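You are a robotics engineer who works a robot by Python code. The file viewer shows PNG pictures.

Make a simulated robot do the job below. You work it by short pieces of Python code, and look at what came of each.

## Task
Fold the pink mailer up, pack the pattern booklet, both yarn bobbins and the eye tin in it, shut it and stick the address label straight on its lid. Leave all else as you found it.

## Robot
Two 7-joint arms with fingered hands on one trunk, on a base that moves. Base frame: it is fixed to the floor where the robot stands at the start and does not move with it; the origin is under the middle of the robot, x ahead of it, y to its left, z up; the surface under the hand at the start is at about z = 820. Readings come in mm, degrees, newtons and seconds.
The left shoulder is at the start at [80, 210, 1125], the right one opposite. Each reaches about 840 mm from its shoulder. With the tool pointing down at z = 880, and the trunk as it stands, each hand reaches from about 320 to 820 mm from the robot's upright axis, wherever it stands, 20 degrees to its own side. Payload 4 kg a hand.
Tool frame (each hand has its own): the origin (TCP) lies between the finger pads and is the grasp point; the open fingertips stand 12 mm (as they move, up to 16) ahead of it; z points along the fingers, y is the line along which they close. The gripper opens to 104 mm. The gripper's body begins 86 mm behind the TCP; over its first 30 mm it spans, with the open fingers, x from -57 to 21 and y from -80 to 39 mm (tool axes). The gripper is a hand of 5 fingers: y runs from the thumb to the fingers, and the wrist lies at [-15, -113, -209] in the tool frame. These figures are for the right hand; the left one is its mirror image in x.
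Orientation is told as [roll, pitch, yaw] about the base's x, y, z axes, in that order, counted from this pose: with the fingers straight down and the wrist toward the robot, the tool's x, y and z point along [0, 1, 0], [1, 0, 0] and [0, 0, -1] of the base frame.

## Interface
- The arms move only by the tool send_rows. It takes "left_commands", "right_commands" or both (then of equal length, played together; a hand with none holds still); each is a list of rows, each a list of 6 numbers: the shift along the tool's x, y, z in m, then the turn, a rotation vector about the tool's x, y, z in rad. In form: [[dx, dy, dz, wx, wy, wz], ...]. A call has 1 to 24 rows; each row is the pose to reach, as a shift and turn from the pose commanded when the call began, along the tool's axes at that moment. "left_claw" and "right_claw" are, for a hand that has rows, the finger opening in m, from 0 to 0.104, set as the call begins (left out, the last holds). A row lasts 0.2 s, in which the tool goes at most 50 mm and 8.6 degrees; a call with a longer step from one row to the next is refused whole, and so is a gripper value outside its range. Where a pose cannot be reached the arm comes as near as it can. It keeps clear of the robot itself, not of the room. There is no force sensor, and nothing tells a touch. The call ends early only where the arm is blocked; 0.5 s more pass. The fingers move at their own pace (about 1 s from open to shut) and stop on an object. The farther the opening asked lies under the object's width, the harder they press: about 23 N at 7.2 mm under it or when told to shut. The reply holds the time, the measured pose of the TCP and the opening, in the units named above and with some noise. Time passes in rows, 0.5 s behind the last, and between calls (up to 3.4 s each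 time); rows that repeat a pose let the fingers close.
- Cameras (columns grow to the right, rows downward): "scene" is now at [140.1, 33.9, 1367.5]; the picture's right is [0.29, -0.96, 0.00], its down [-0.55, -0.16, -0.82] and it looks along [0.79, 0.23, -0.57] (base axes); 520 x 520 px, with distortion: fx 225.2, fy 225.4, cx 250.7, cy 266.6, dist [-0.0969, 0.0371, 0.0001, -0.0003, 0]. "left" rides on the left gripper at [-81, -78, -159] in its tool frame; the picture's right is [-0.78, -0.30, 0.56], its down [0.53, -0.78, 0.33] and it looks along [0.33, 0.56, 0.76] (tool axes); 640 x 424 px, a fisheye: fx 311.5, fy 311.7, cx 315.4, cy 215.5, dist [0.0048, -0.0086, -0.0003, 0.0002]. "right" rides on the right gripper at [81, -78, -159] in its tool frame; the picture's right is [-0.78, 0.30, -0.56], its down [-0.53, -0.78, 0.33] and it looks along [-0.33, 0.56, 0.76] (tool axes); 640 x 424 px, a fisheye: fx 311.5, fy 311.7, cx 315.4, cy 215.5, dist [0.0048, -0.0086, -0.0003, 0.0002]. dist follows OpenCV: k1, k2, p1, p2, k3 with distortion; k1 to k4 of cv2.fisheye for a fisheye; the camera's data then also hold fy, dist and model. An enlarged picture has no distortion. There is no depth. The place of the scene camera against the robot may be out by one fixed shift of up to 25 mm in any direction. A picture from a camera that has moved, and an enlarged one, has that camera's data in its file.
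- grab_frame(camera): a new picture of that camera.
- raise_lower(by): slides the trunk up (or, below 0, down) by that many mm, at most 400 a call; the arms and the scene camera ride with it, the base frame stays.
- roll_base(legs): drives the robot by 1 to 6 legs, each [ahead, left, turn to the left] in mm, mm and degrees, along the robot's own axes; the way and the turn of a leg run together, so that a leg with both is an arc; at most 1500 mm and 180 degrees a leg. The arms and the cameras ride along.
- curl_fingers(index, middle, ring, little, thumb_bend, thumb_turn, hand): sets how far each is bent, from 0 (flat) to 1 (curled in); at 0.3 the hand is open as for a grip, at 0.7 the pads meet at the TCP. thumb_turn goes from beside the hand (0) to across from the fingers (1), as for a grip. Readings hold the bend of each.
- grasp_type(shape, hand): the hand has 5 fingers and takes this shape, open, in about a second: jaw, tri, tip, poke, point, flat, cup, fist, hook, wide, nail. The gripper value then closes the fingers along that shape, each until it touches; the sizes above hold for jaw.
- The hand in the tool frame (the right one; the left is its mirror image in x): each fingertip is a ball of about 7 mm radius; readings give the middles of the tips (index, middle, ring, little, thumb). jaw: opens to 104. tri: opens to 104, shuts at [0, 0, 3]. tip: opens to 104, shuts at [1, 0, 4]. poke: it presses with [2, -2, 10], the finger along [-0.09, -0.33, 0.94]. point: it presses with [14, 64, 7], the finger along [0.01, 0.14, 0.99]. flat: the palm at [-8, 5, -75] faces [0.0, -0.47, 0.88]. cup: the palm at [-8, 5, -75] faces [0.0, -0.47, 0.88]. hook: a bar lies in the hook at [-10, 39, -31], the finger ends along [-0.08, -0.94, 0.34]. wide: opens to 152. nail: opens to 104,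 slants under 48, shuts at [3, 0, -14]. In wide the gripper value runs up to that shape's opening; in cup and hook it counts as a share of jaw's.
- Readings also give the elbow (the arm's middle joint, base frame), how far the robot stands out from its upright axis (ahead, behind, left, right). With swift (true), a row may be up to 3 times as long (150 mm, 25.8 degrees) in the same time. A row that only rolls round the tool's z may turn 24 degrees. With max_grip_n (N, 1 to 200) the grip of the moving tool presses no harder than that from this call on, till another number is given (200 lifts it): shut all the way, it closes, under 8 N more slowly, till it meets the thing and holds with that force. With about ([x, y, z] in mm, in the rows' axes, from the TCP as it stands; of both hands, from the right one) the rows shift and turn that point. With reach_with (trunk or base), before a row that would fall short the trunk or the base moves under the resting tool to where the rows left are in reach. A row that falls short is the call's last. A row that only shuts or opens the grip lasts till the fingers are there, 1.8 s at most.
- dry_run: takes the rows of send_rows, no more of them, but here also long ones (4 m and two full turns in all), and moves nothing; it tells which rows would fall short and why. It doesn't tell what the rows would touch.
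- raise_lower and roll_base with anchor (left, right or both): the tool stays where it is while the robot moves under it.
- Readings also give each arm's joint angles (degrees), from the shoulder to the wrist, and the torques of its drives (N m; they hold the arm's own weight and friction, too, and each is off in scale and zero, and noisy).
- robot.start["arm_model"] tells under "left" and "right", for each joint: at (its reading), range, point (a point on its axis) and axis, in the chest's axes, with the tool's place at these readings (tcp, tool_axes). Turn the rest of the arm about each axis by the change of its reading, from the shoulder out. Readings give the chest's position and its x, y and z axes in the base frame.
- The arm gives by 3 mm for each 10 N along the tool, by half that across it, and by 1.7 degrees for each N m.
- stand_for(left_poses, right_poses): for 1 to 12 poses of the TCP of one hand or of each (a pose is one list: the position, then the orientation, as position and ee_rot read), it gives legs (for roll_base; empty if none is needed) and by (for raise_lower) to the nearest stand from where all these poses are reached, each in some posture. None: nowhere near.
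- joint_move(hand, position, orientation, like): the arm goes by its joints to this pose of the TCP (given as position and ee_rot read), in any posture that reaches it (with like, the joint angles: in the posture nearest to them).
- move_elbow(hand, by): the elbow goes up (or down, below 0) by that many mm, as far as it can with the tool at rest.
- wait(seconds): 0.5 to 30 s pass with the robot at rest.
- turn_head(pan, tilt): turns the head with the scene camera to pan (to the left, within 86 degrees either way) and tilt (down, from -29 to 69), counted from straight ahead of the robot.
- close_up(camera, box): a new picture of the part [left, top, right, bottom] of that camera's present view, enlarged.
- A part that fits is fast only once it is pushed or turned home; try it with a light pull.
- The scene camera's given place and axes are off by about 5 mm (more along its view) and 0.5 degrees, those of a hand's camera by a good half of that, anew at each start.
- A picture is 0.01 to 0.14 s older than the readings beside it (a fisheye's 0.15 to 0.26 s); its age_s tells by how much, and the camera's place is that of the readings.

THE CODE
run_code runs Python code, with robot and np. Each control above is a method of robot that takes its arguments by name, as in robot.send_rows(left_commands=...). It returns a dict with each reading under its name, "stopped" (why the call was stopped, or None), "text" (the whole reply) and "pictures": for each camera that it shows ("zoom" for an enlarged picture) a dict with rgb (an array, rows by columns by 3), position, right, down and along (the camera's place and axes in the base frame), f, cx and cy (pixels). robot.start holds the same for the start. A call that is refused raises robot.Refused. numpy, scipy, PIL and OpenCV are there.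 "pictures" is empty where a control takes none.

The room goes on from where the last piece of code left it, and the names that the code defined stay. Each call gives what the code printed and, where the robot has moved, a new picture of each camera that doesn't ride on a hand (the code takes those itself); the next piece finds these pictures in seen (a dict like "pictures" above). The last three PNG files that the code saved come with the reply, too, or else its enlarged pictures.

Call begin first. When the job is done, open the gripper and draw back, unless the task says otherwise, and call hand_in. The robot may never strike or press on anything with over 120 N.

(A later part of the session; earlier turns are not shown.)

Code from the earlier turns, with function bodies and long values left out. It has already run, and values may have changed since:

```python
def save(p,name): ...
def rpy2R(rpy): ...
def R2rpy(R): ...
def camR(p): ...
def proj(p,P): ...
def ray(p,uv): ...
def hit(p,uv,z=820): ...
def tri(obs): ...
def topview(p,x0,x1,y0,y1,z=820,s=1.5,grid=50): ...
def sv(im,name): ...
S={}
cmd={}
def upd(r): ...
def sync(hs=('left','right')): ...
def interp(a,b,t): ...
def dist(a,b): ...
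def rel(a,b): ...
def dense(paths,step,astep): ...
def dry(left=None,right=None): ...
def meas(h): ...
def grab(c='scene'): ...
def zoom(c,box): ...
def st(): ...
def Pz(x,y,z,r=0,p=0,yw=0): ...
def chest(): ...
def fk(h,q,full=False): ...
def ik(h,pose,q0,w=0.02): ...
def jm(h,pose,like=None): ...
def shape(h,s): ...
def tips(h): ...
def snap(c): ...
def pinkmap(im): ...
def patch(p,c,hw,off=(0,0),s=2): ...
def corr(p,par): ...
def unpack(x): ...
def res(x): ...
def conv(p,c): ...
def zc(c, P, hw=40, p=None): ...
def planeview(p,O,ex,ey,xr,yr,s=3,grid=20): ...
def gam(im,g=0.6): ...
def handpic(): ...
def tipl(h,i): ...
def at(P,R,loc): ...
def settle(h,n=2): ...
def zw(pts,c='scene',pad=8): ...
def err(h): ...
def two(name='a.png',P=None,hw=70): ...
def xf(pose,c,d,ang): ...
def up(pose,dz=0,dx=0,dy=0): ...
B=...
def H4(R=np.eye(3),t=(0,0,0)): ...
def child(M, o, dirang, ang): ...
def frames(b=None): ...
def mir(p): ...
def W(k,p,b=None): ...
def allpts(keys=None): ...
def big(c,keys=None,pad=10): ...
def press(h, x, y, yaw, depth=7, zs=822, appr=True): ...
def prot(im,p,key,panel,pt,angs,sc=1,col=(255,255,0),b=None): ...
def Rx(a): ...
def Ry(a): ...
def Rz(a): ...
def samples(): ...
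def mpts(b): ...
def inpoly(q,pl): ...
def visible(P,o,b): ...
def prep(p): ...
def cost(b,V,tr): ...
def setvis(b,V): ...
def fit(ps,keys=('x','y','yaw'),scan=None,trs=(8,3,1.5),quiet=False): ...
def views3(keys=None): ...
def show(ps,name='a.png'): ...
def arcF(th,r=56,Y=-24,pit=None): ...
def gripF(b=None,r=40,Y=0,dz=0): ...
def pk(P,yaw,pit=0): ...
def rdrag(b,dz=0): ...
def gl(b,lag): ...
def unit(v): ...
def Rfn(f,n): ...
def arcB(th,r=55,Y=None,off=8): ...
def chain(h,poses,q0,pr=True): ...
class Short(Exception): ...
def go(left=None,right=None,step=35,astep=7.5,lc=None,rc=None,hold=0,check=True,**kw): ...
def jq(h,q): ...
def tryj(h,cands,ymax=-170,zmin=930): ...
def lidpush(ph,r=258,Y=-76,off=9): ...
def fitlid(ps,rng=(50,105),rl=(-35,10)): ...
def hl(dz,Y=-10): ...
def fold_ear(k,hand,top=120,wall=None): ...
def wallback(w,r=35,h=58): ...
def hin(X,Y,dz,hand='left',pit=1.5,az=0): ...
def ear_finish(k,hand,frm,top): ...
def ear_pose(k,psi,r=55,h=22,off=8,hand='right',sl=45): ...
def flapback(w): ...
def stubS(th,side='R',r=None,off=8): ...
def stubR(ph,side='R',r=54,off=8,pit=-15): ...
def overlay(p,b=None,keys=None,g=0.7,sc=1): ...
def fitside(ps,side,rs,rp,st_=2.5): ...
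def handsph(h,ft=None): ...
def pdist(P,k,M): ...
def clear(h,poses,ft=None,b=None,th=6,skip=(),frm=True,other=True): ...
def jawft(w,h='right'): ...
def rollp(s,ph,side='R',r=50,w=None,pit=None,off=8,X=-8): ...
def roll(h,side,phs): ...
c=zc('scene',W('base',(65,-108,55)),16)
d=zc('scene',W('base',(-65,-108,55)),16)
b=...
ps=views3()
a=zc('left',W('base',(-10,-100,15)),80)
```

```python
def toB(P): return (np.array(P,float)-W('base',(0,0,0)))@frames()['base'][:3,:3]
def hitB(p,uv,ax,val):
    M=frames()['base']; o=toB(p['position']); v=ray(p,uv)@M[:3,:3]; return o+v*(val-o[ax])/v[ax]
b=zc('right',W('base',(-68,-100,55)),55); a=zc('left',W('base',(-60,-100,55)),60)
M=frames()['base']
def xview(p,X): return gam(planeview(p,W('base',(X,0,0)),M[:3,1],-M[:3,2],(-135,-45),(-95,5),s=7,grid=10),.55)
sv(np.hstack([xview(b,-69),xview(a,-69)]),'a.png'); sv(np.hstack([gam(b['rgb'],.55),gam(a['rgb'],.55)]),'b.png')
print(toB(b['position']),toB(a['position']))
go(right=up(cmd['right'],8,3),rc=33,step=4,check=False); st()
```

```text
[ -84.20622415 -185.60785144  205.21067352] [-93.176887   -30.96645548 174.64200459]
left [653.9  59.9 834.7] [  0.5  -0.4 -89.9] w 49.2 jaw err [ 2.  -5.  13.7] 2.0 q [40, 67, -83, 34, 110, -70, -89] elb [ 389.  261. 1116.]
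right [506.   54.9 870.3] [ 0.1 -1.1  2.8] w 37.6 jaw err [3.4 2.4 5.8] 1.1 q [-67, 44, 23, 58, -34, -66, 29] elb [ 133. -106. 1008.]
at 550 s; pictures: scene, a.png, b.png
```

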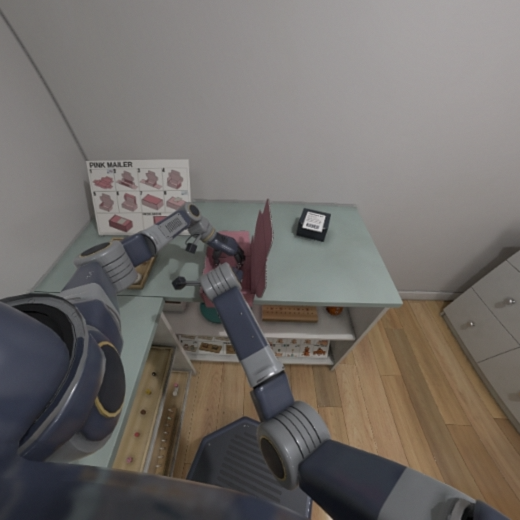

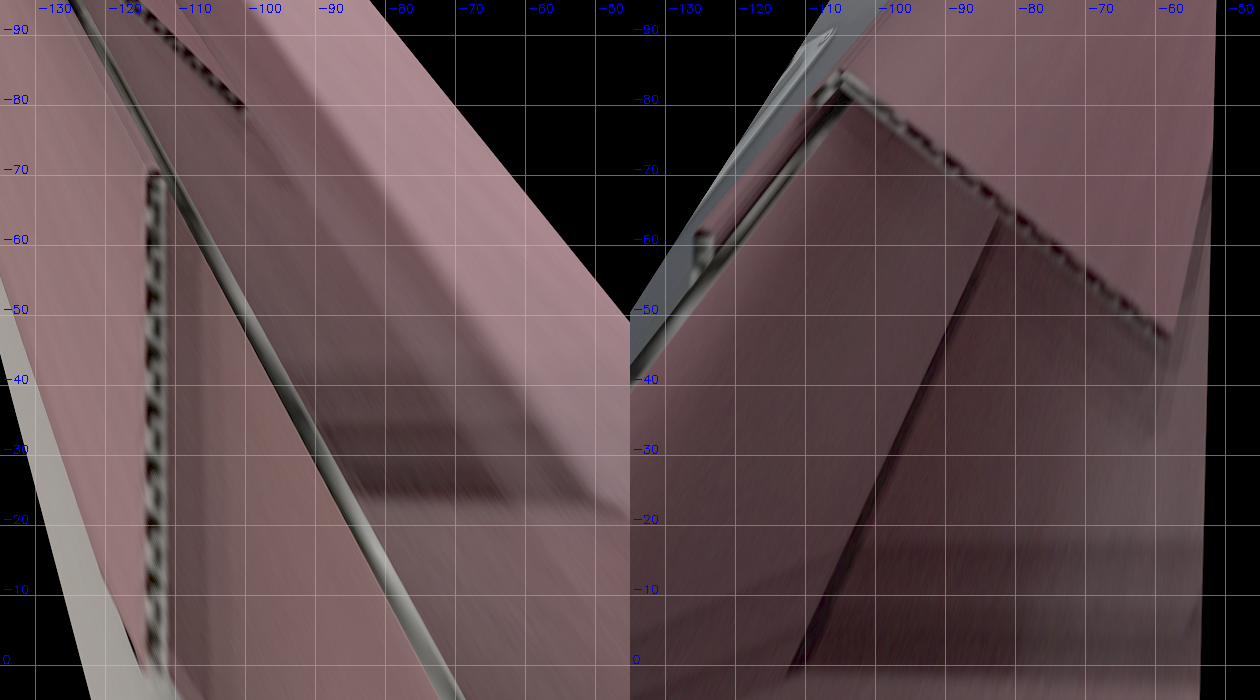

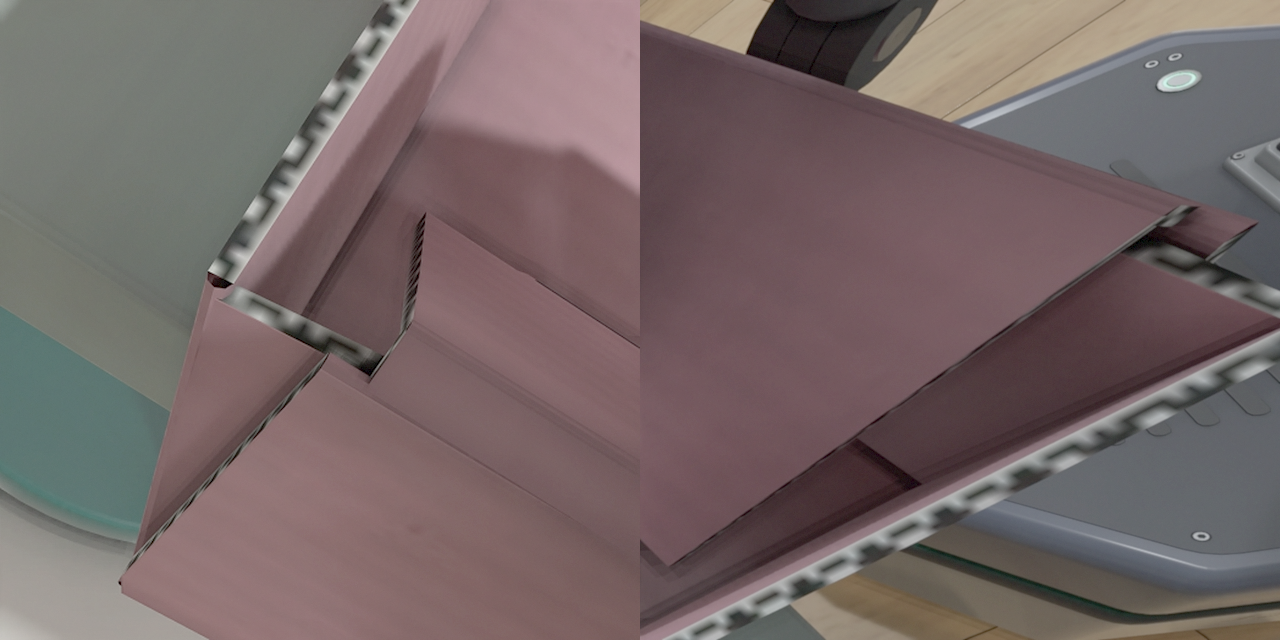

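```python
for nm,r_,l_ in (('outer top',(327,355),(617,225)),('step',(370,378),(557,207)),('hinge2',(412,322),(525,212)),('tip',(426,213),(27,562))):
    X,e=tri([(b,r_),(a,l_)]); print(nm,np.round(toB(X),1),e)
print('outer bottom',np.round(hitB(b,(122,582),2,0),1))
print('ear top line',[np.round(hitB(b,uv,1,-110.3),1) for uv in ((232,295),(300,328),(372,365))],[np.round(hitB(a,uv,1,-110.3),1) for uv in ((635,305),(505,250))])
print('front top',np.round(hitB(b,(216,272),1,-110.3),1))
```

```text
outer top [ -70.7 -114.8   74.7] [1.2, 1.2]
step [ -66.3 -114.6   74.7] [1.0, 1.0]
hinge2 [ -66.1 -109.9   78.7] [1.0, 1.0]
tip [-63.1 -62.5  24.8] [0.9, 0.9]
outer bottom [ -68.6 -115.     0. ]
ear top line [array([ -78.6, -110.3,   67. ]), array([ -72.1, -110.3,   68.4]), array([ -65. , -110.3,   69.5])] [array([ -79.2, -110.3,   72.3]), array([ -68.1, -110.3,   72.8])]
front top [ -80.9 -110.3   69.1]
at 550 s; pictures: none, as the robot has not moved
```

```python
p,w,b_=rollp(90,122,'R'); go(right=up(p,2),rc=w+2,step=4,hold=2,check=False); print(err('right'),S['right_grip_width'])
B.update(sR=88,aR=45,bR=78)
go(left=up(meas('left'),-2),step=8)
def lidpull(w_,dz=0,out=0):
    b={**B,'Bk':w_}; return up(at(W('Bk',(264,25,-8-out),b),Rz(B['yaw'])@rpy2R([0,-30,0]),(5,42.7,4)),dz)
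l0=cmd['left']
pth=[up(l0,100),up(l0,200,0,40),up(lidpull(95),75),up(lidpull(79,out=18),70),lidpull(79,out=18)]
print(clear('left',pth,ft=jawft(70,'left'),th=12)); print(dry(left=pth+[lidpull(92)]))
```

```text
[-0.7226439   1.32016246  0.02933022] 46.4
{'base': (8, 'tip1', 0), 'F': (12, 'tip4', 0), 'table': (10, 'tip1', 0), 'tuck': (11, 'tip3', 4)}
every row is in reach
left fingertips at the last pose, as now bent (base frame): [[618.0, 74.0, 1080.0], [635.0, 79.0, 1079.0], [650.0, 83.0, 1083.0], [664.0, 90.0, 1094.0], [613.0, 135.0, 1046.0]]
at 553 s; pictures: scene
```

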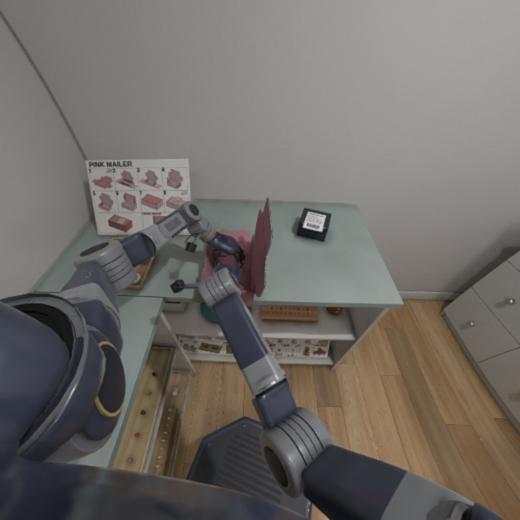

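```python
p,w,b_=rollp(90,132,'R'); go(right=up(p,1),rc=w,step=4,hold=2,check=False); print(err('right'),S['right_grip_width'])
go(left=up(cmd['left'],10),step=3,hold=3); st()
B.update(sR=88,aR=48,bR=84)
ps=views3(); fit(ps,keys=('x','y','yaw','z','roll','sR'),trs=(4,2,1.5)); show(ps)
```

```text
[1.40423396 1.81473934 2.71594838] 38.2
left [655.4  60.5 842. ] [  0.1  -0.4 -89.8] w 50.3 jaw err [ 1.7 -2.5 -1. ] 0.2 q [41, 68, -82, 36, 109, -70, -87] elb [ 387.  267. 1117.]
right [512.9  54.7 874.8] [ 0.  -1.6  2.6] w 39.0 jaw err [1.1 0.6 0.5] 0.1 q [-67, 45, 22, 58, -34, -66, 29] elb [ 138. -108. 1008.]
{'x': 610.3, 'y': 51.9, 'yaw': -87.8, 'z': 821.4, 'roll': 0.5, 'sR': 89.2}
at 556 s; pictures: scene, a.png
```

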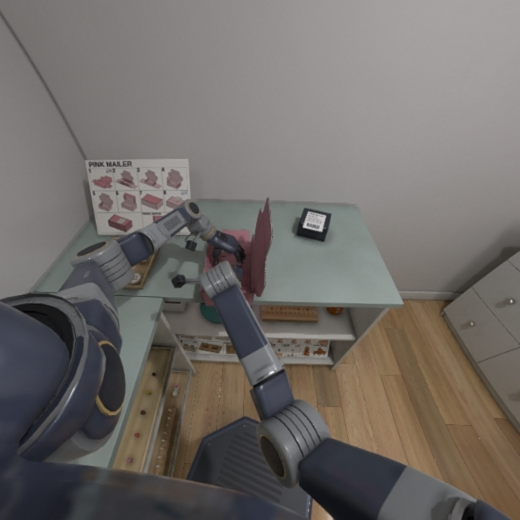

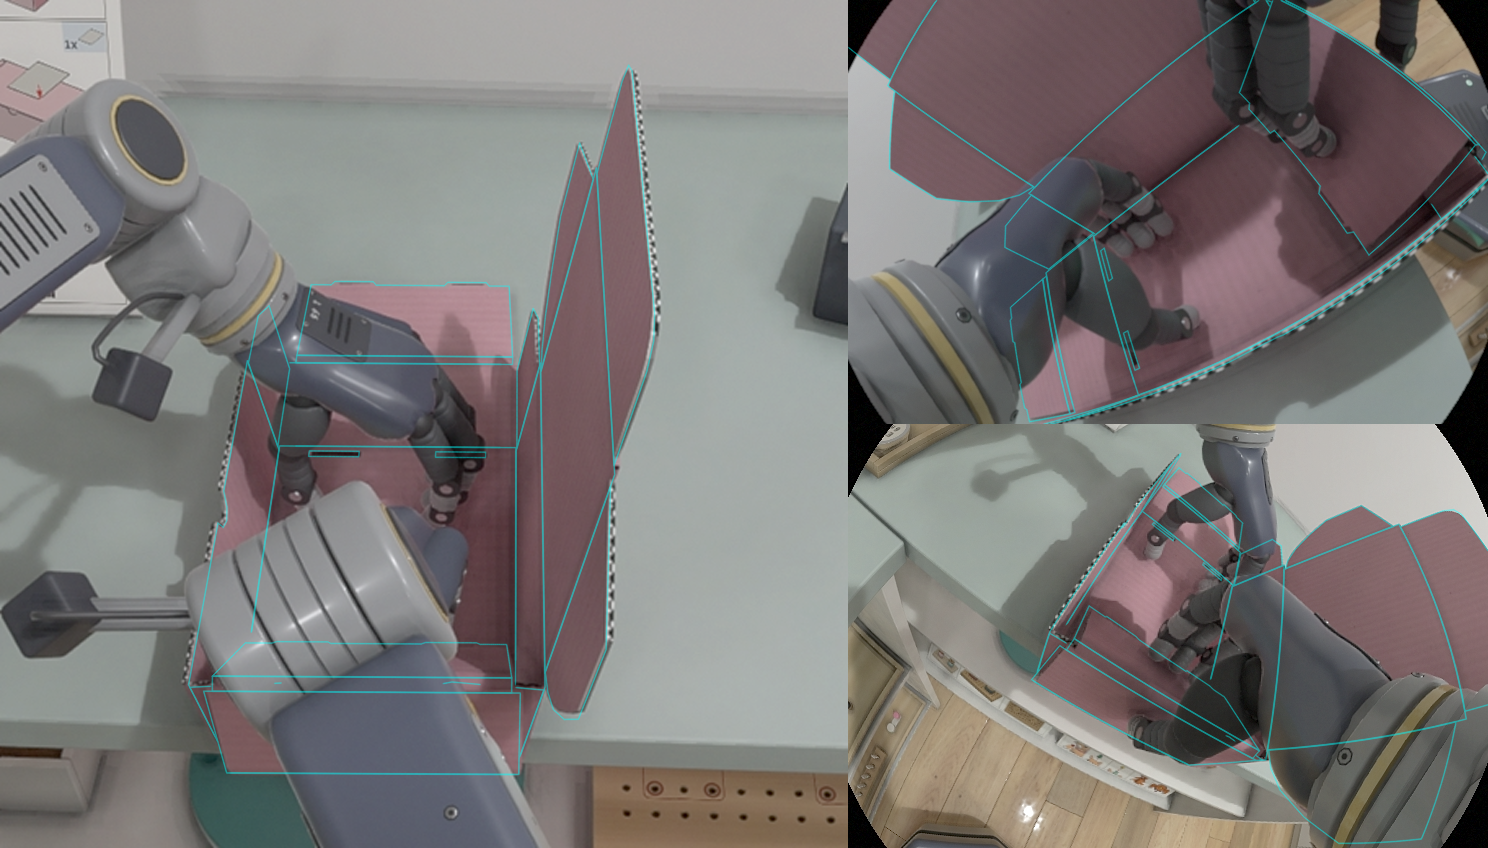

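```python
B.update(z=821,roll=0)
p,w,b_=rollp(90,126,'R'); go(right=up(p,1),rc=w,step=4,hold=2,check=False); print(w,S['right_grip_width'])
l0=cmd['left']
pth=[up(l0,90),up(l0,190,0,40),up(lidpull(95),75),up(lidpull(79,out=18),70),lidpull(79,out=18)]
go(left=pth[:2],step=25); go(left=pth[2:4],lc=70,step=30); go(left=pth[4],step=20)
go(left=[lidpull(t) for t in (80,83,86,89,92,93)],step=8,hold=2); st()
B['Bk']=91
ps=views3(); fit(ps,scan={'Bk':(78,98),'lid':(-6,12),'sR':(70,95)}); show(ps)
```

```text
44.575369722118 42.5
left [ 632.7   23.9 1065.6] [  0.2 -30.1 -87.7] w 68.8 jaw err [ 1.4 -2.3 -1.6] 0.3 q [54, 72, -66, 58, 126, -78, -74] elb [ 355.  320. 1135.]
right [518.9  57.6 878.2] [-0.1 -4.5  2.1] w 44.4 jaw err [1.1 1.3 0.6] 0.1 q [-67, 44, 21, 58, -36, -64, 32] elb [ 134. -111. 1010.]
{'x': 616.4, 'y': 50.1, 'yaw': -88.7, 'Bk': 92.5, 'lid': 2.8, 'sR': 90.1}
at 567 s; pictures: scene, a.png
```

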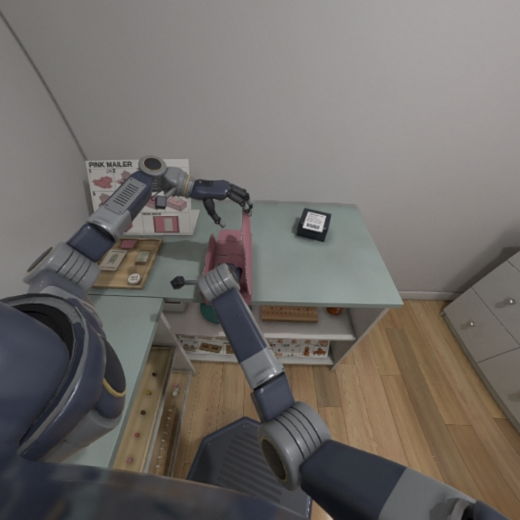

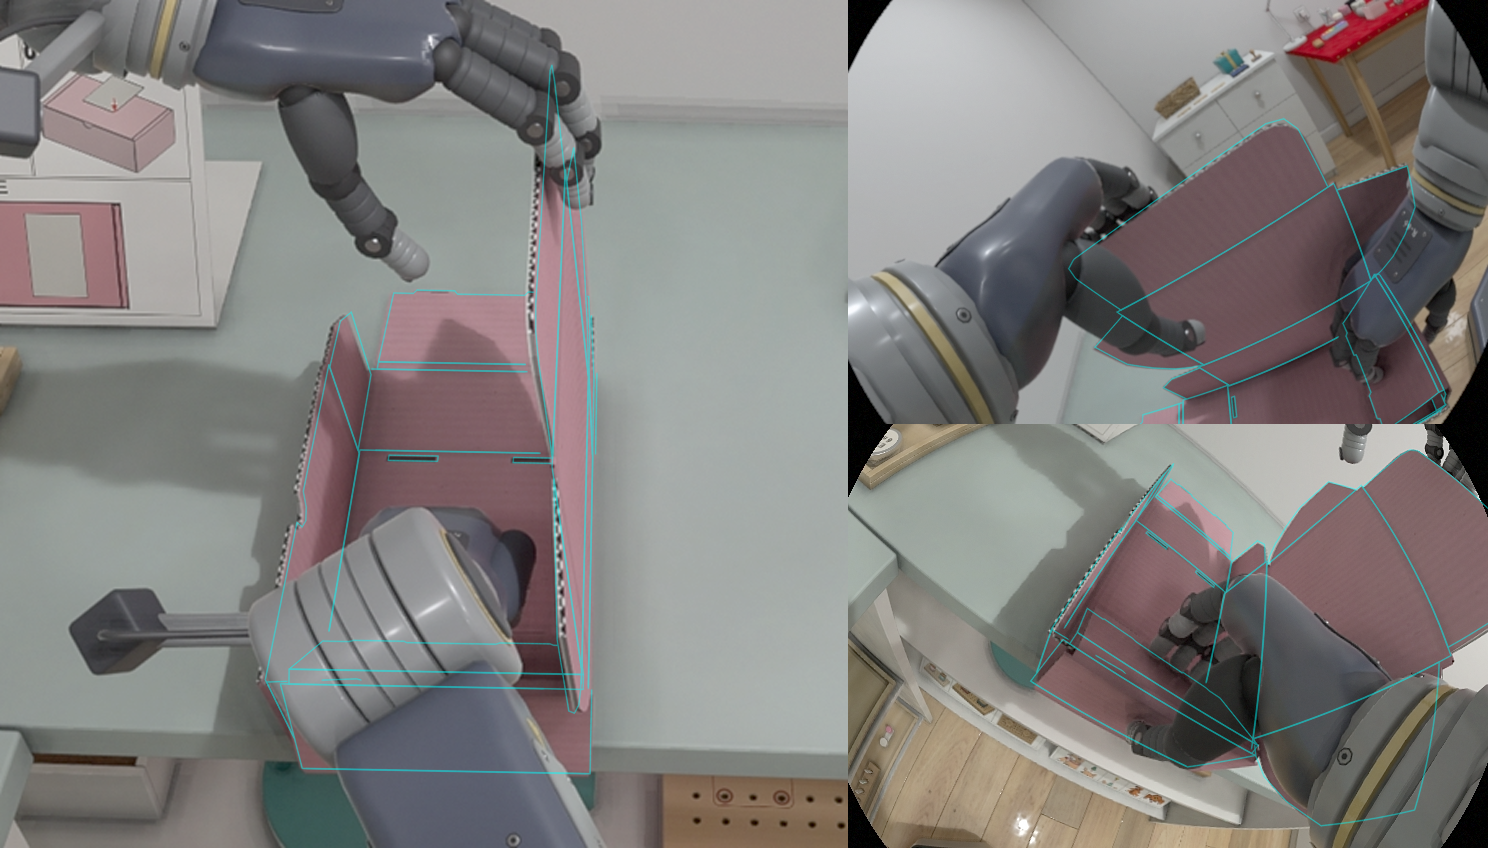

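```python
def fpush(w_,Y=-80,h=58,out=0,hand='left'):
    b={**B,'F':w_}; sg=1 if hand=='left' else -1
    return at(W('F',(h,-Y,-8-out),b),Rz(B['yaw'])@rpy2R([0,-38,0]),(-5*sg,17.7,4))
l0=cmd['left']
pth=[up(l0,0,0,-8),up(l0,60,0,-8),up(l0,60,0,120),up(fpush(80,out=25),120),fpush(80,out=20)]
print(clear('left',pth[:3],th=10),clear('left',pth[2:],ft=jawft(20,'left'),frm=False,th=12)); print(dry(left=pth+[fpush(92)]))
go(left=pth[:3],step=25); go(left=pth[3:],lc=20,step=30,hold=1)
B['lid']=0
ps=views3(); fit(ps,scan={'Bk':(80,98),'F':(76,95)})
go(left=[fpush(t) for t in (80,84,88,91,93)],step=4,hold=2); st()
ps=views3(); fit(ps,scan={'F':(78,98),'Bk':(80,98),'sR':(70,95)}); show(ps)
```

```text
{'tuck': (6, 'tip3', 0)} {'F': (12, 'f0', 2)}
every row is in reach
left fingertips at the last pose, as now bent (base frame): [[515.0, 178.0, 893.0], [532.0, 181.0, 893.0], [547.0, 186.0, 896.0], [562.0, 194.0, 908.0], [510.0, 246.0, 842.0]]
{'x': 616.0, 'y': 48.4, 'yaw': -88.7, 'Bk': 92.1, 'F': 80.5}
left [539.5 137.3 870.2] [  0.2 -38.  -88.7] w 19.5 jaw err [ 0.5 -2.1 -1.4] 0.2 q [72, 50, -72, 48, 123, -91, -107] elb [ 253.  332. 1034.]
right [518.8  57.8 878.3] [-0.1 -4.5  2.1] w 42.7 jaw err [1.1 1.4 0.7] 0.1 q [-67, 44, 21, 59, -36, -64, 31] elb [ 134. -105. 1006.]
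{'x': 617.1, 'y': 39.1, 'yaw': -88.6, 'F': 91.8, 'Bk': 91.8, 'sR': 80.1}
at 575 s; pictures: scene, a.png
```

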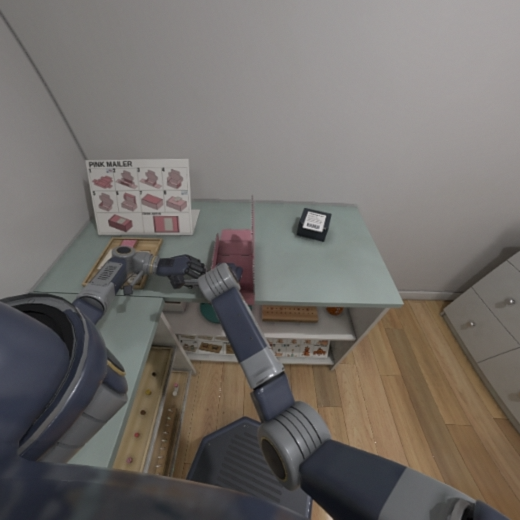

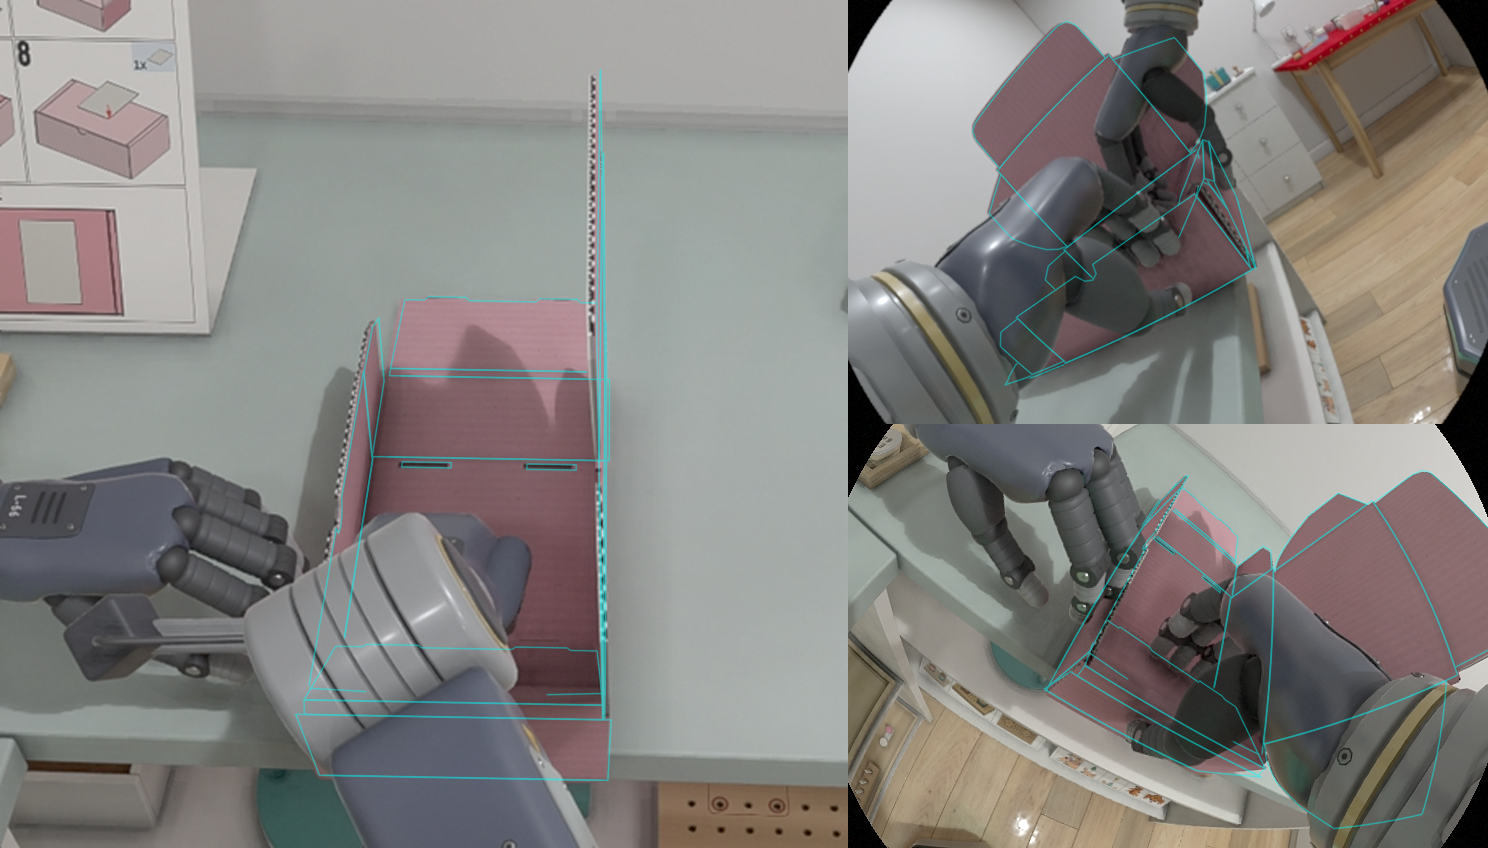

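```python
print(np.round(toB(tips('right')[[0,1,4]]),1))
Xc=float(toB(meas('right')[0])[0])
for ph in (134,142,150,158,166):
    p,w,b_=rollp(90,ph,'R',X=Xc); go(right=up(p,2),rc=w,step=4,check=False,max_grip_n=20)
    print(ph,round(w,1),S['right_grip_width'],np.round(err('right'),1),np.round(toB(tips('right')[[0,1,4]]),1).tolist())
    if S['right_grip_width']>w+7: break
B['sR']=89
ps=views3(); fit(ps,scan={'F':(78,98),'Bk':(80,98)}); fitside(ps,'R',(82,96),(130,184)); show(ps)
```

```text
[[ -27.3  -69.2   55.8]
 [ -10.2  -69.2   57.1]
 [ -19.7 -125.9   52. ]]
134 41.0 41.1 [ 1.2 -0.7  1.2] [[-26.7, -65.7, 50.6], [-8.8, -64.9, 50.6], [-20.2, -120.1, 51.2]]
142 36.7 27.4 [1.8 0.3 1.2] [[-27.6, -74.8, 44.5], [-10.2, -72.2, 45.7], [-20.9, -114.1, 46.5]]
150 31.7 28.5 [ 1.  -0.5  0.5] [[-26.7, -75.0, 38.5], [-8.7, -74.9, 39.5], [-20.7, -120.2, 39.8]]
158 26.0 19.5 [ 1.2 -0.4  1.1] [[-26.8, -83.3, 34.4], [-9.6, -83.1, 35.0], [-21.1, -115.8, 35.4]]
166 19.8 21.8 [-0.2 -0.6  1. ] [[-26.4, -86.5, 31.1], [-9.1, -86.9, 32.5], [-20.4, -119.6, 32.9]]
{'x': 621.2, 'y': 31.8, 'yaw': -90.2, 'F': 88.8, 'Bk': 90.5}
[(-518, np.float64(94.5), np.float64(130.0)), (-515, np.float64(94.5), np.float64(134.0)), (-513, np.float64(94.5), np.float64(170.0)), (-513, np.float64(94.5), np.float64(182.0))]
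at 582 s; pictures: scene, a.png
```

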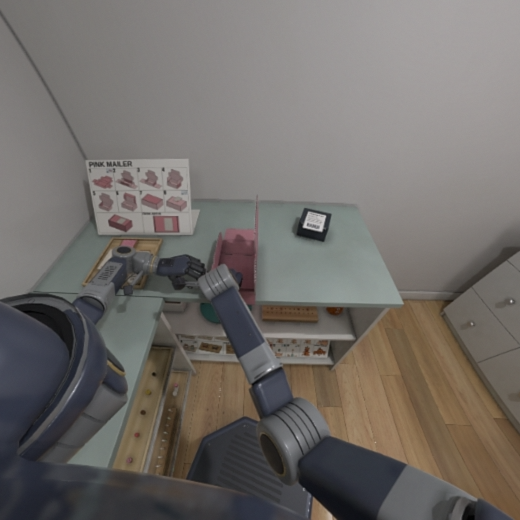

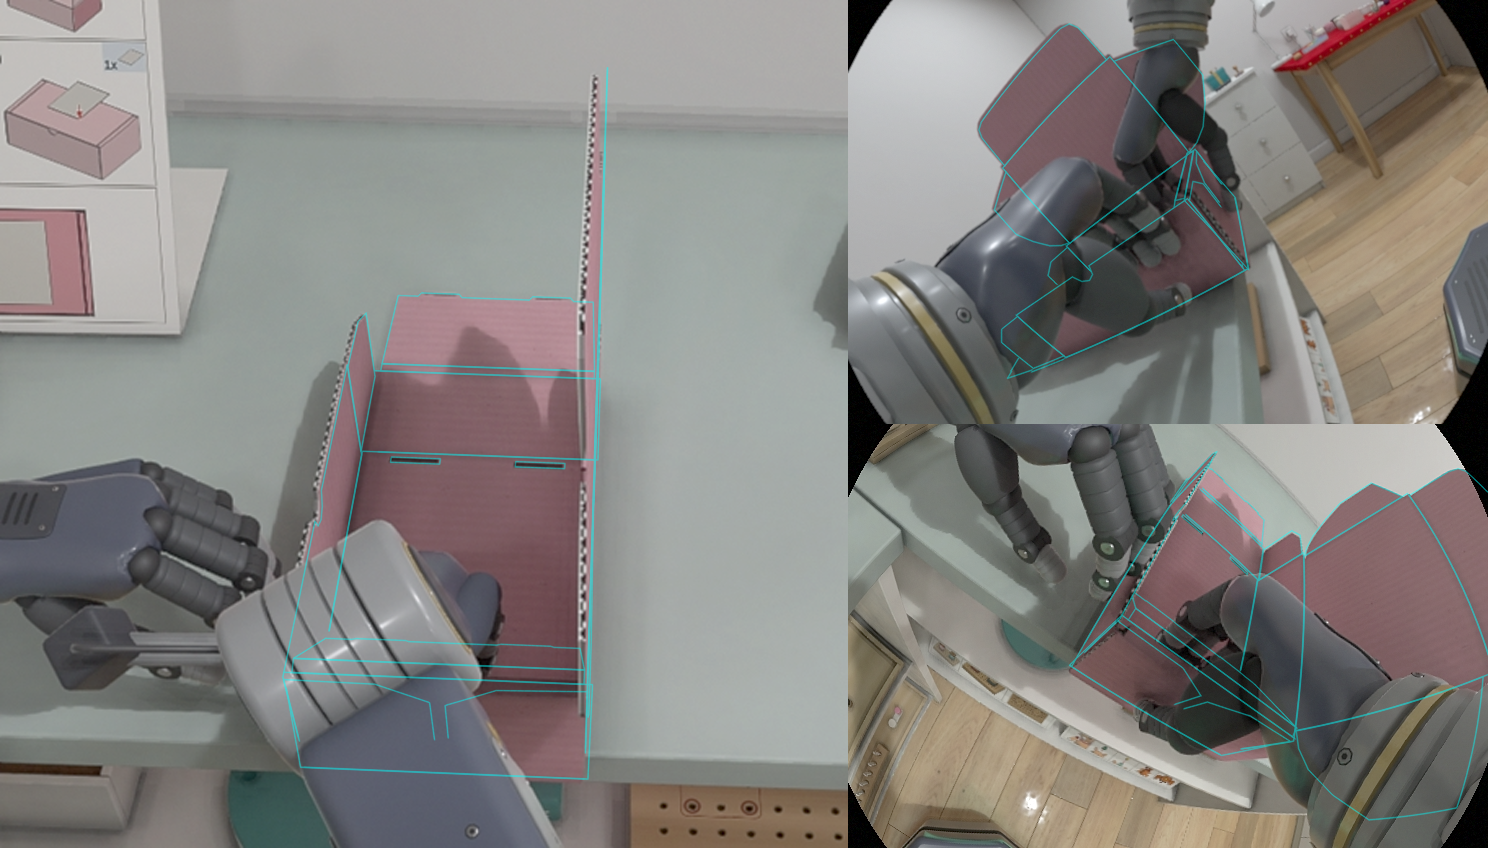

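```python
go(right=up(cmd['right'],-6,-3),rc=13,step=3,hold=2,check=False,max_grip_n=20); print(S['right_grip_width'],np.round(err('right'),1),np.round(toB(tips('right')[[0,1,4]]),1).tolist())
go(right=up(cmd['right'],-1,-2),rc=0,step=3,hold=4,check=False,max_grip_n=20); print(S['right_grip_width'],np.round(err('right'),1),np.round(toB(tips('right')[[0,1,4]]),1).tolist())
B.update(sR=90,aR=88,bR=88)
go(left=[up(cmd['left'],0,0,25),up(cmd['left'],110,30,40)],step=20)
go(left=(np.array([690,110,990.]),Rz(-100)@rpy2R([0,-10,0])),hold=1)
ps=views3(); fit(ps,scan={'F':(78,98),'Bk':(80,98)}); show(ps)
sv(gam(zc('left',W('base',(0,-105,15)),75)['rgb'],.5),'b.png')
```

```text
14.3 [3.4 1.5 5.3] [[-32.7, -95.1, 30.2], [-16.4, -95.3, 31.7], [-26.6, -115.8, 32.2]]
12.0 [2.1 1.1 4.6] [[-32.2, -99.1, 28.4], [-16.6, -100.7, 28.5], [-25.8, -118.0, 30.7]]
Traceback (most recent call last):
  File "code89", line 6, in <module>
    go(left=(np.array([690,110,990.]),Rz(-100)@rpy2R([0,-10,0])),hold=1)
    ~~^^^^^^^^^^^^^^^^^^^^^^^^^^^^^^^^^^^^^^^^^^^^^^^^^^^^^^^^^^^^^^^^^^
  File "code51", line 17, in go
    if 'fall short' in t: raise Short(t[:500])
                          ^^^^^^^^^^^^^^^^^^^^
Short: left hand would fall short: row 5, 6 (row 5: joint 4 at its end (1 is at the shoulder); short by 6.0 mm and 1.0 degrees; the last pose is in reach with the trunk moved by -50.0 mm; with reach_with the robot looks for a place from which the rows are in reach)
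left fingertips at the last pose, as now bent (base frame): [[662.0, 186.0, 988.0], [679.0, 186.0, 989.0], [695.0, 185.0, 992.0], [710.0, 185.0, 1005.0], [669.0, 221.0, 983.0]]
at 587 s; pictures: scene
```

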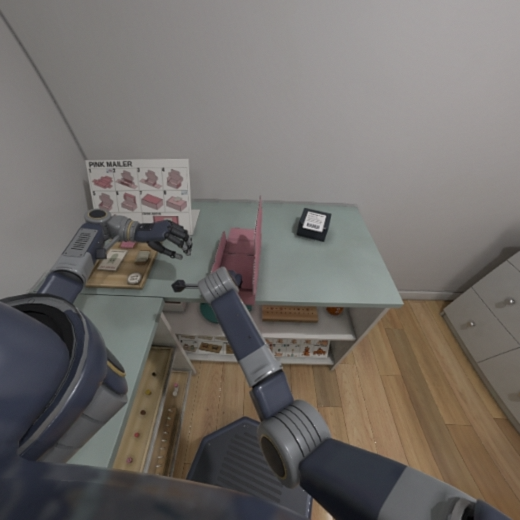

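```python
B.update(x=620,y=28)
v=(np.array([668,110,945.]),Rz(-92)@rpy2R([0,0,0])); print(clear('left',v,th=15))
go(left=v,hold=1)
ps=views3(); fit(ps,scan={'F':(78,98),'Bk':(80,98)}); show(ps)
sv(gam(zc('left',W('base',(0,-105,15)),75)['rgb'],.5),'b.png'); print(S['right_fingertips'],S['right_grip_width'])
```

```text
{}
{'x': 622.1, 'y': 28.3, 'yaw': -94.1, 'F': 88.8, 'Bk': 91.0}
[[7.7, 11.4, 3.1], [-10.7, 12.0, 2.0], [-28.0, 10.3, -1.6], [-42.6, 11.3, -11.7], [1.3, -6.7, 1.9]] 9.5
at 589 s; pictures: scene, a.png, b.png
```

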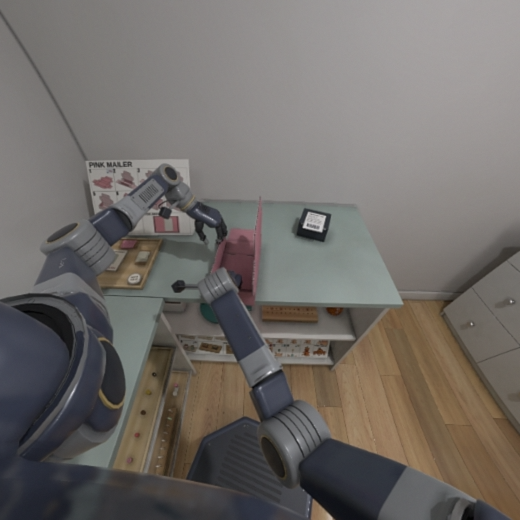

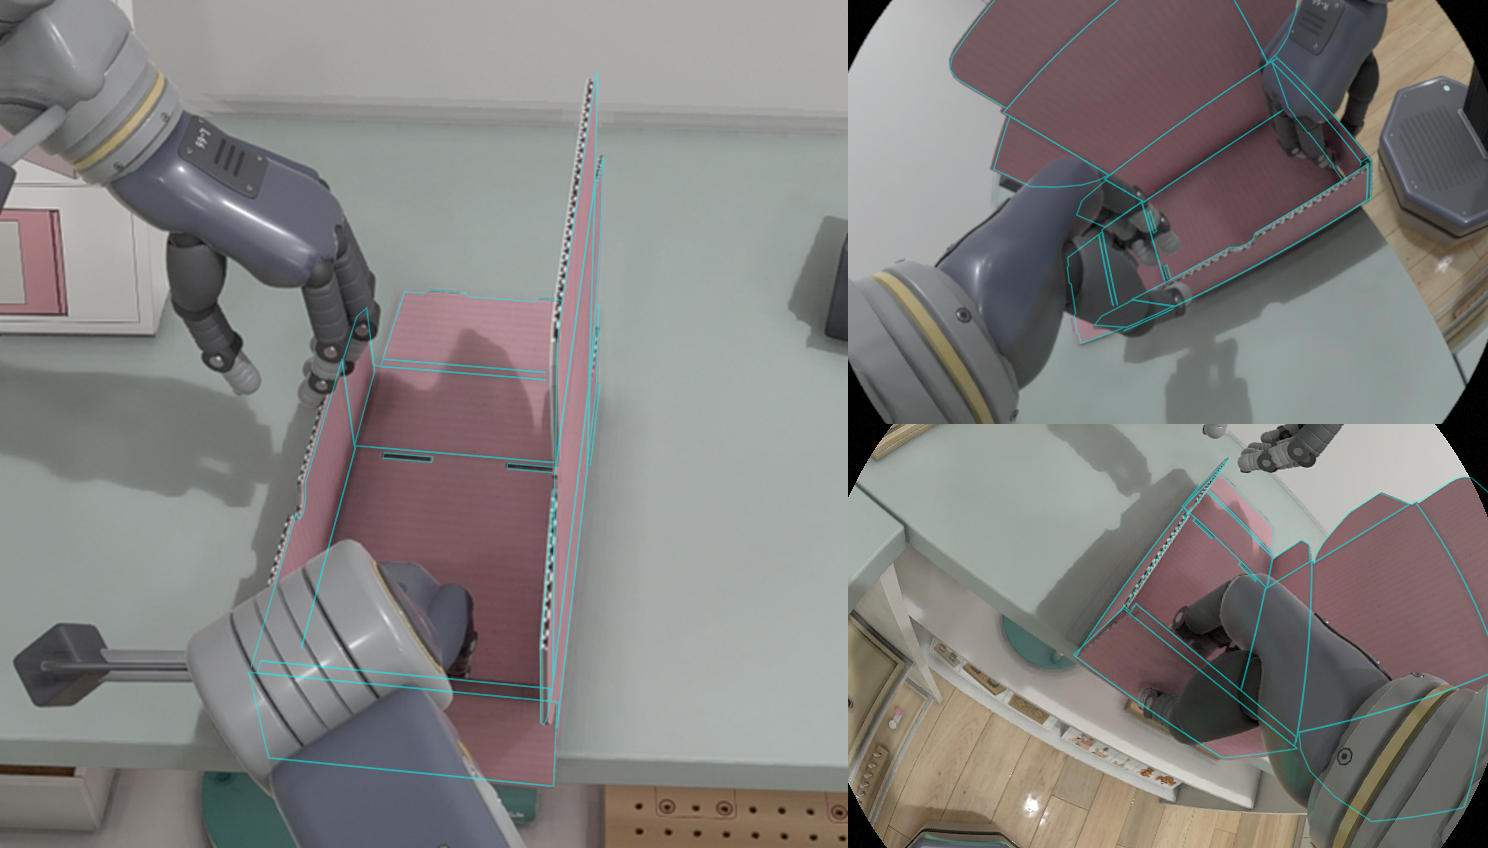

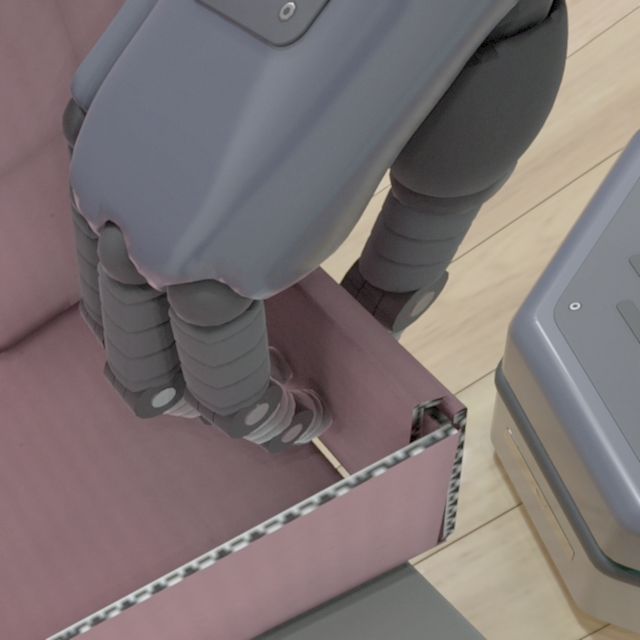

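```python
go(right=up(meas('right'),0),rc=40,hold=3,check=False,max_grip_n=200)
go(right=up(cmd['right'],75),step=15); 
pth=[up(cmd['right'],0,-110,10)]; print(clear('right',pth,th=10)); go(right=pth,hold=1)
ps=views3(); fit(ps,scan={'F':(78,98),'Bk':(80,98),'sR':(70,95),'lid':(-8,8)}); show(ps)
sv(gam(zc('left',W('base',(0,-105,25)),75)['rgb'],.5),'b.png')
```

```text
{}
{'x': 611.3, 'y': 31.8, 'yaw': -93.3, 'F': 87.0, 'Bk': 87.7, 'sR': 80.2, 'lid': 4.5}
at 593 s; pictures: scene, a.png, b.png
```

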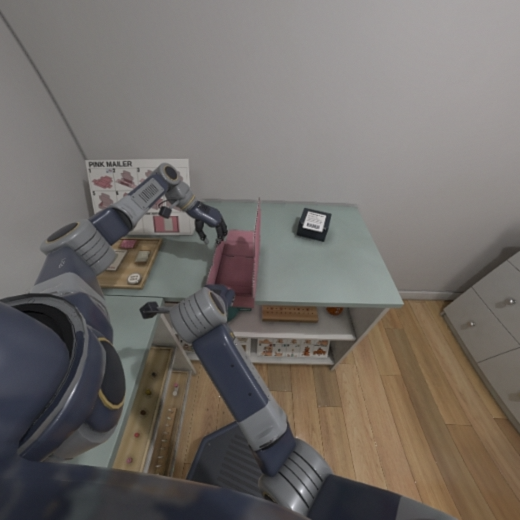

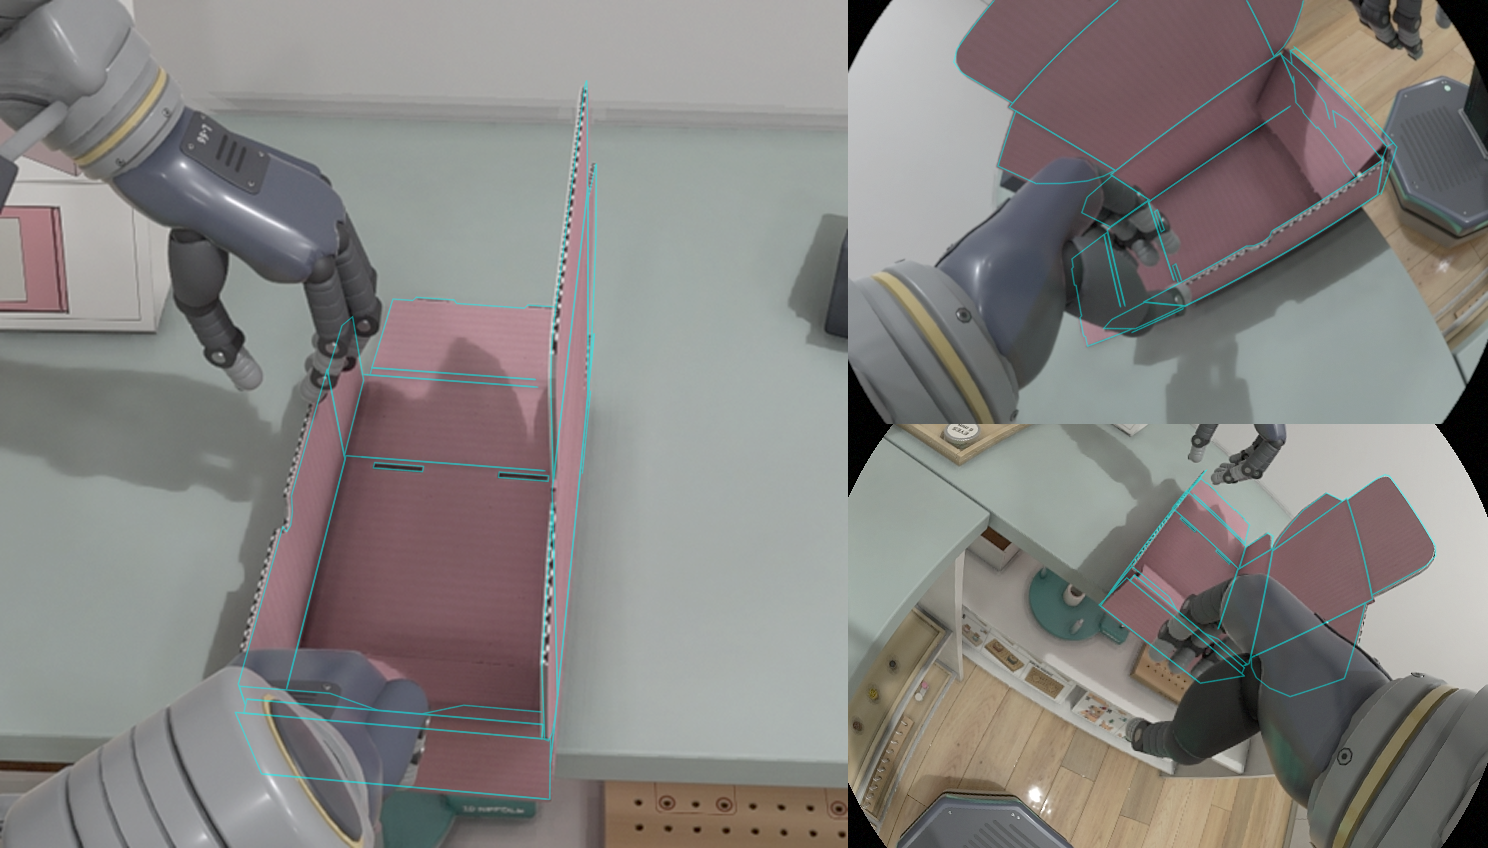

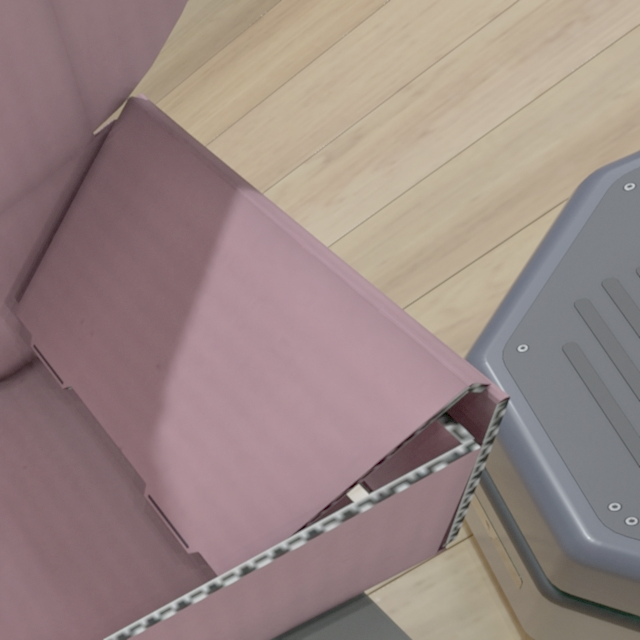

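```python
fitside(ps,'R',(74,88),(130,170))
z1=zc('left',W('bR',(70,-38)),28); z2=zc('left',W('bR',(70,38)),28); z3=zc('left',W('aR',(3,-68)),28)
sv(np.hstack([gam(z['rgb'],.5) for z in (z1,z2)]),'a.png'); sv(np.hstack([gam(z3['rgb'],.5),overlay(z3,g=.5)]),'b.png')
z4=zc('scene',W('base',(0,107,0)),14); sv(gam(z4['rgb'],.6),'c.png')
```

```text
[(-553, np.float64(84.0), np.float64(134.0)), (-548, np.float64(84.0), np.float64(130.0)), (-547, np.float64(81.5), np.float64(130.0)), (-545, np.float64(81.5), np.float64(134.0))]
at 593 s; pictures: a.png, b.png, c.png
```

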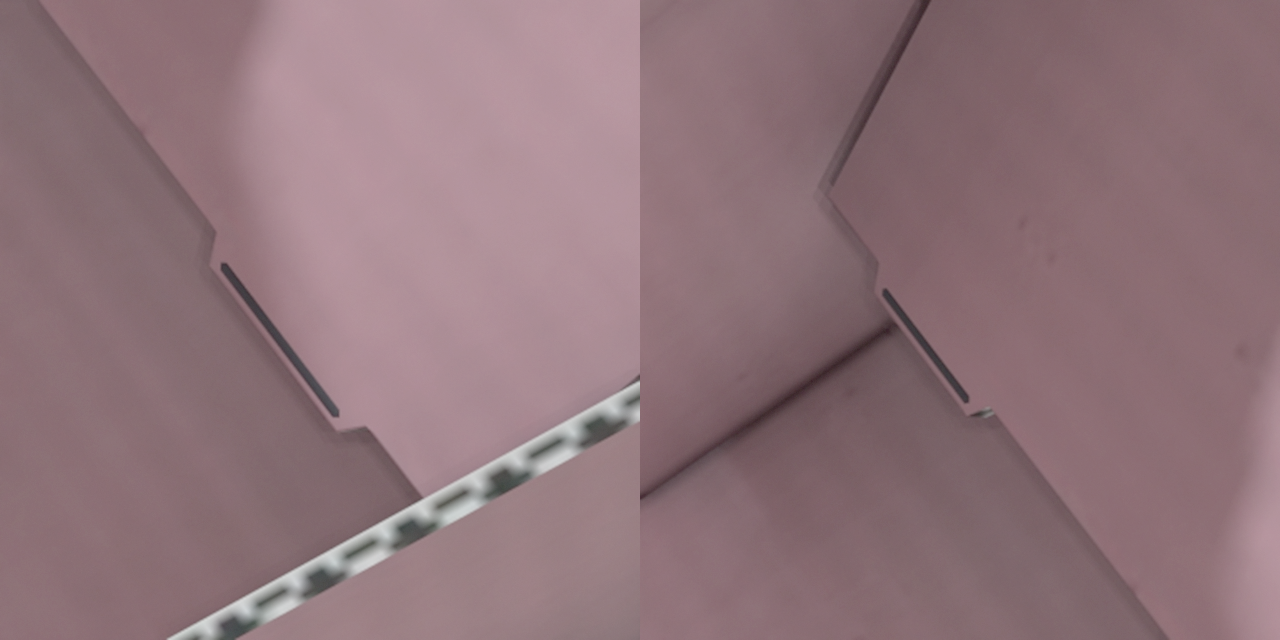

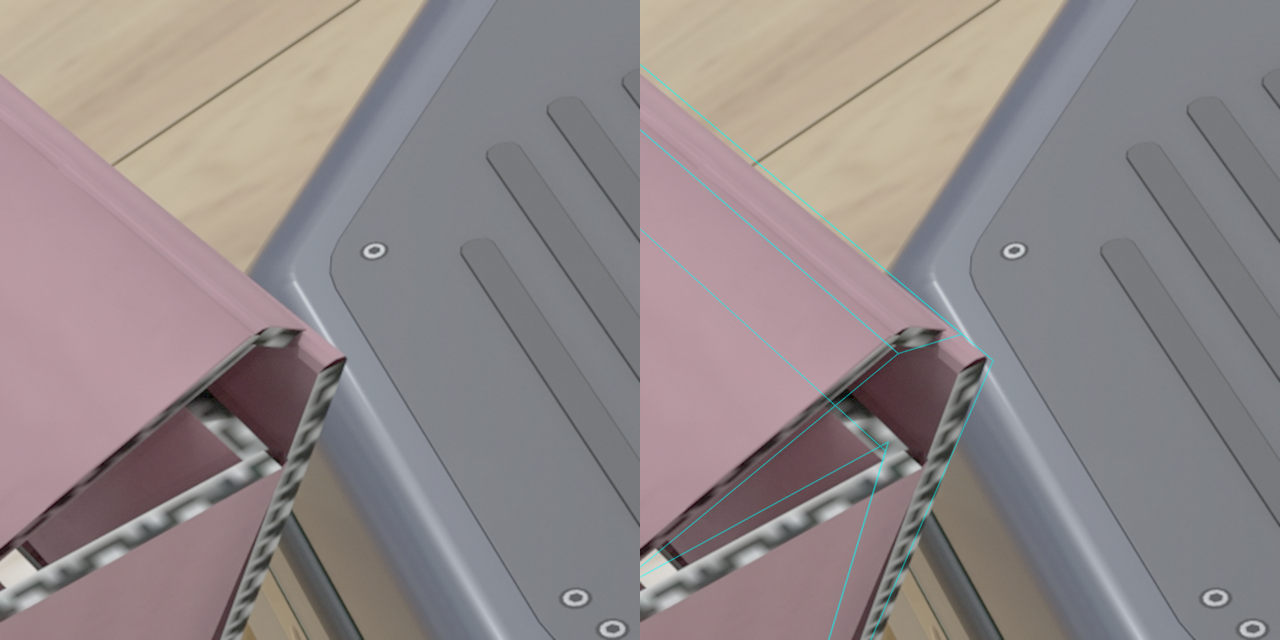

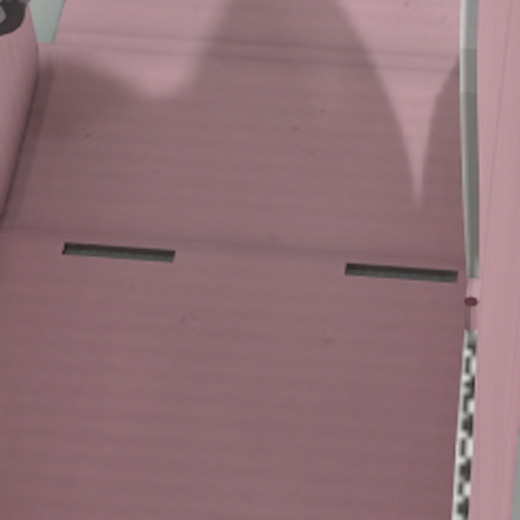

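```python
B.update(sR=84,aR=60,bR=72,lid=3)
pth=[hin(-4,45,110),hin(-2,45,8)]
print(clear('left',pth,ft=jawft(46,'left'),th=8)); print(dry(left=pth+[hin(-2,45,-13)]))
go(left=pth[0],lc=46,step=25,hold=2); go(left=pth[1],step=18,hold=1); go(left=hin(-2,45,-13),step=5,hold=1); print(err('left'))
ps=views3(); fit(ps,scan={'F':(78,98),'Bk':(80,98),'lid':(-8,8)}); fitside(ps,'R',(76,90),(120,160)); show(ps)
```

```text
{'base': (8, 'tip1', 1)}
every row is in reach
left fingertips at the last pose, as now bent (base frame): [[642.0, 104.0, 816.0], [659.0, 105.0, 817.0], [675.0, 105.0, 820.0], [690.0, 104.0, 832.0], [645.0, 139.0, 818.0]]
[ 1.85826771 -4.76508795 12.3       ]
{'x': 611.5, 'y': 30.7, 'yaw': -92.7, 'F': 86.0, 'Bk': 88.2, 'lid': 4.0}
[(-513, np.float64(83.5), np.float64(132.0)), (-508, np.float64(81.0), np.float64(132.0)), (-503, np.float64(81.0), np.float64(128.0)), (-502, np.float64(83.5), np.float64(128.0))]
at 598 s; pictures: scene, a.png
```

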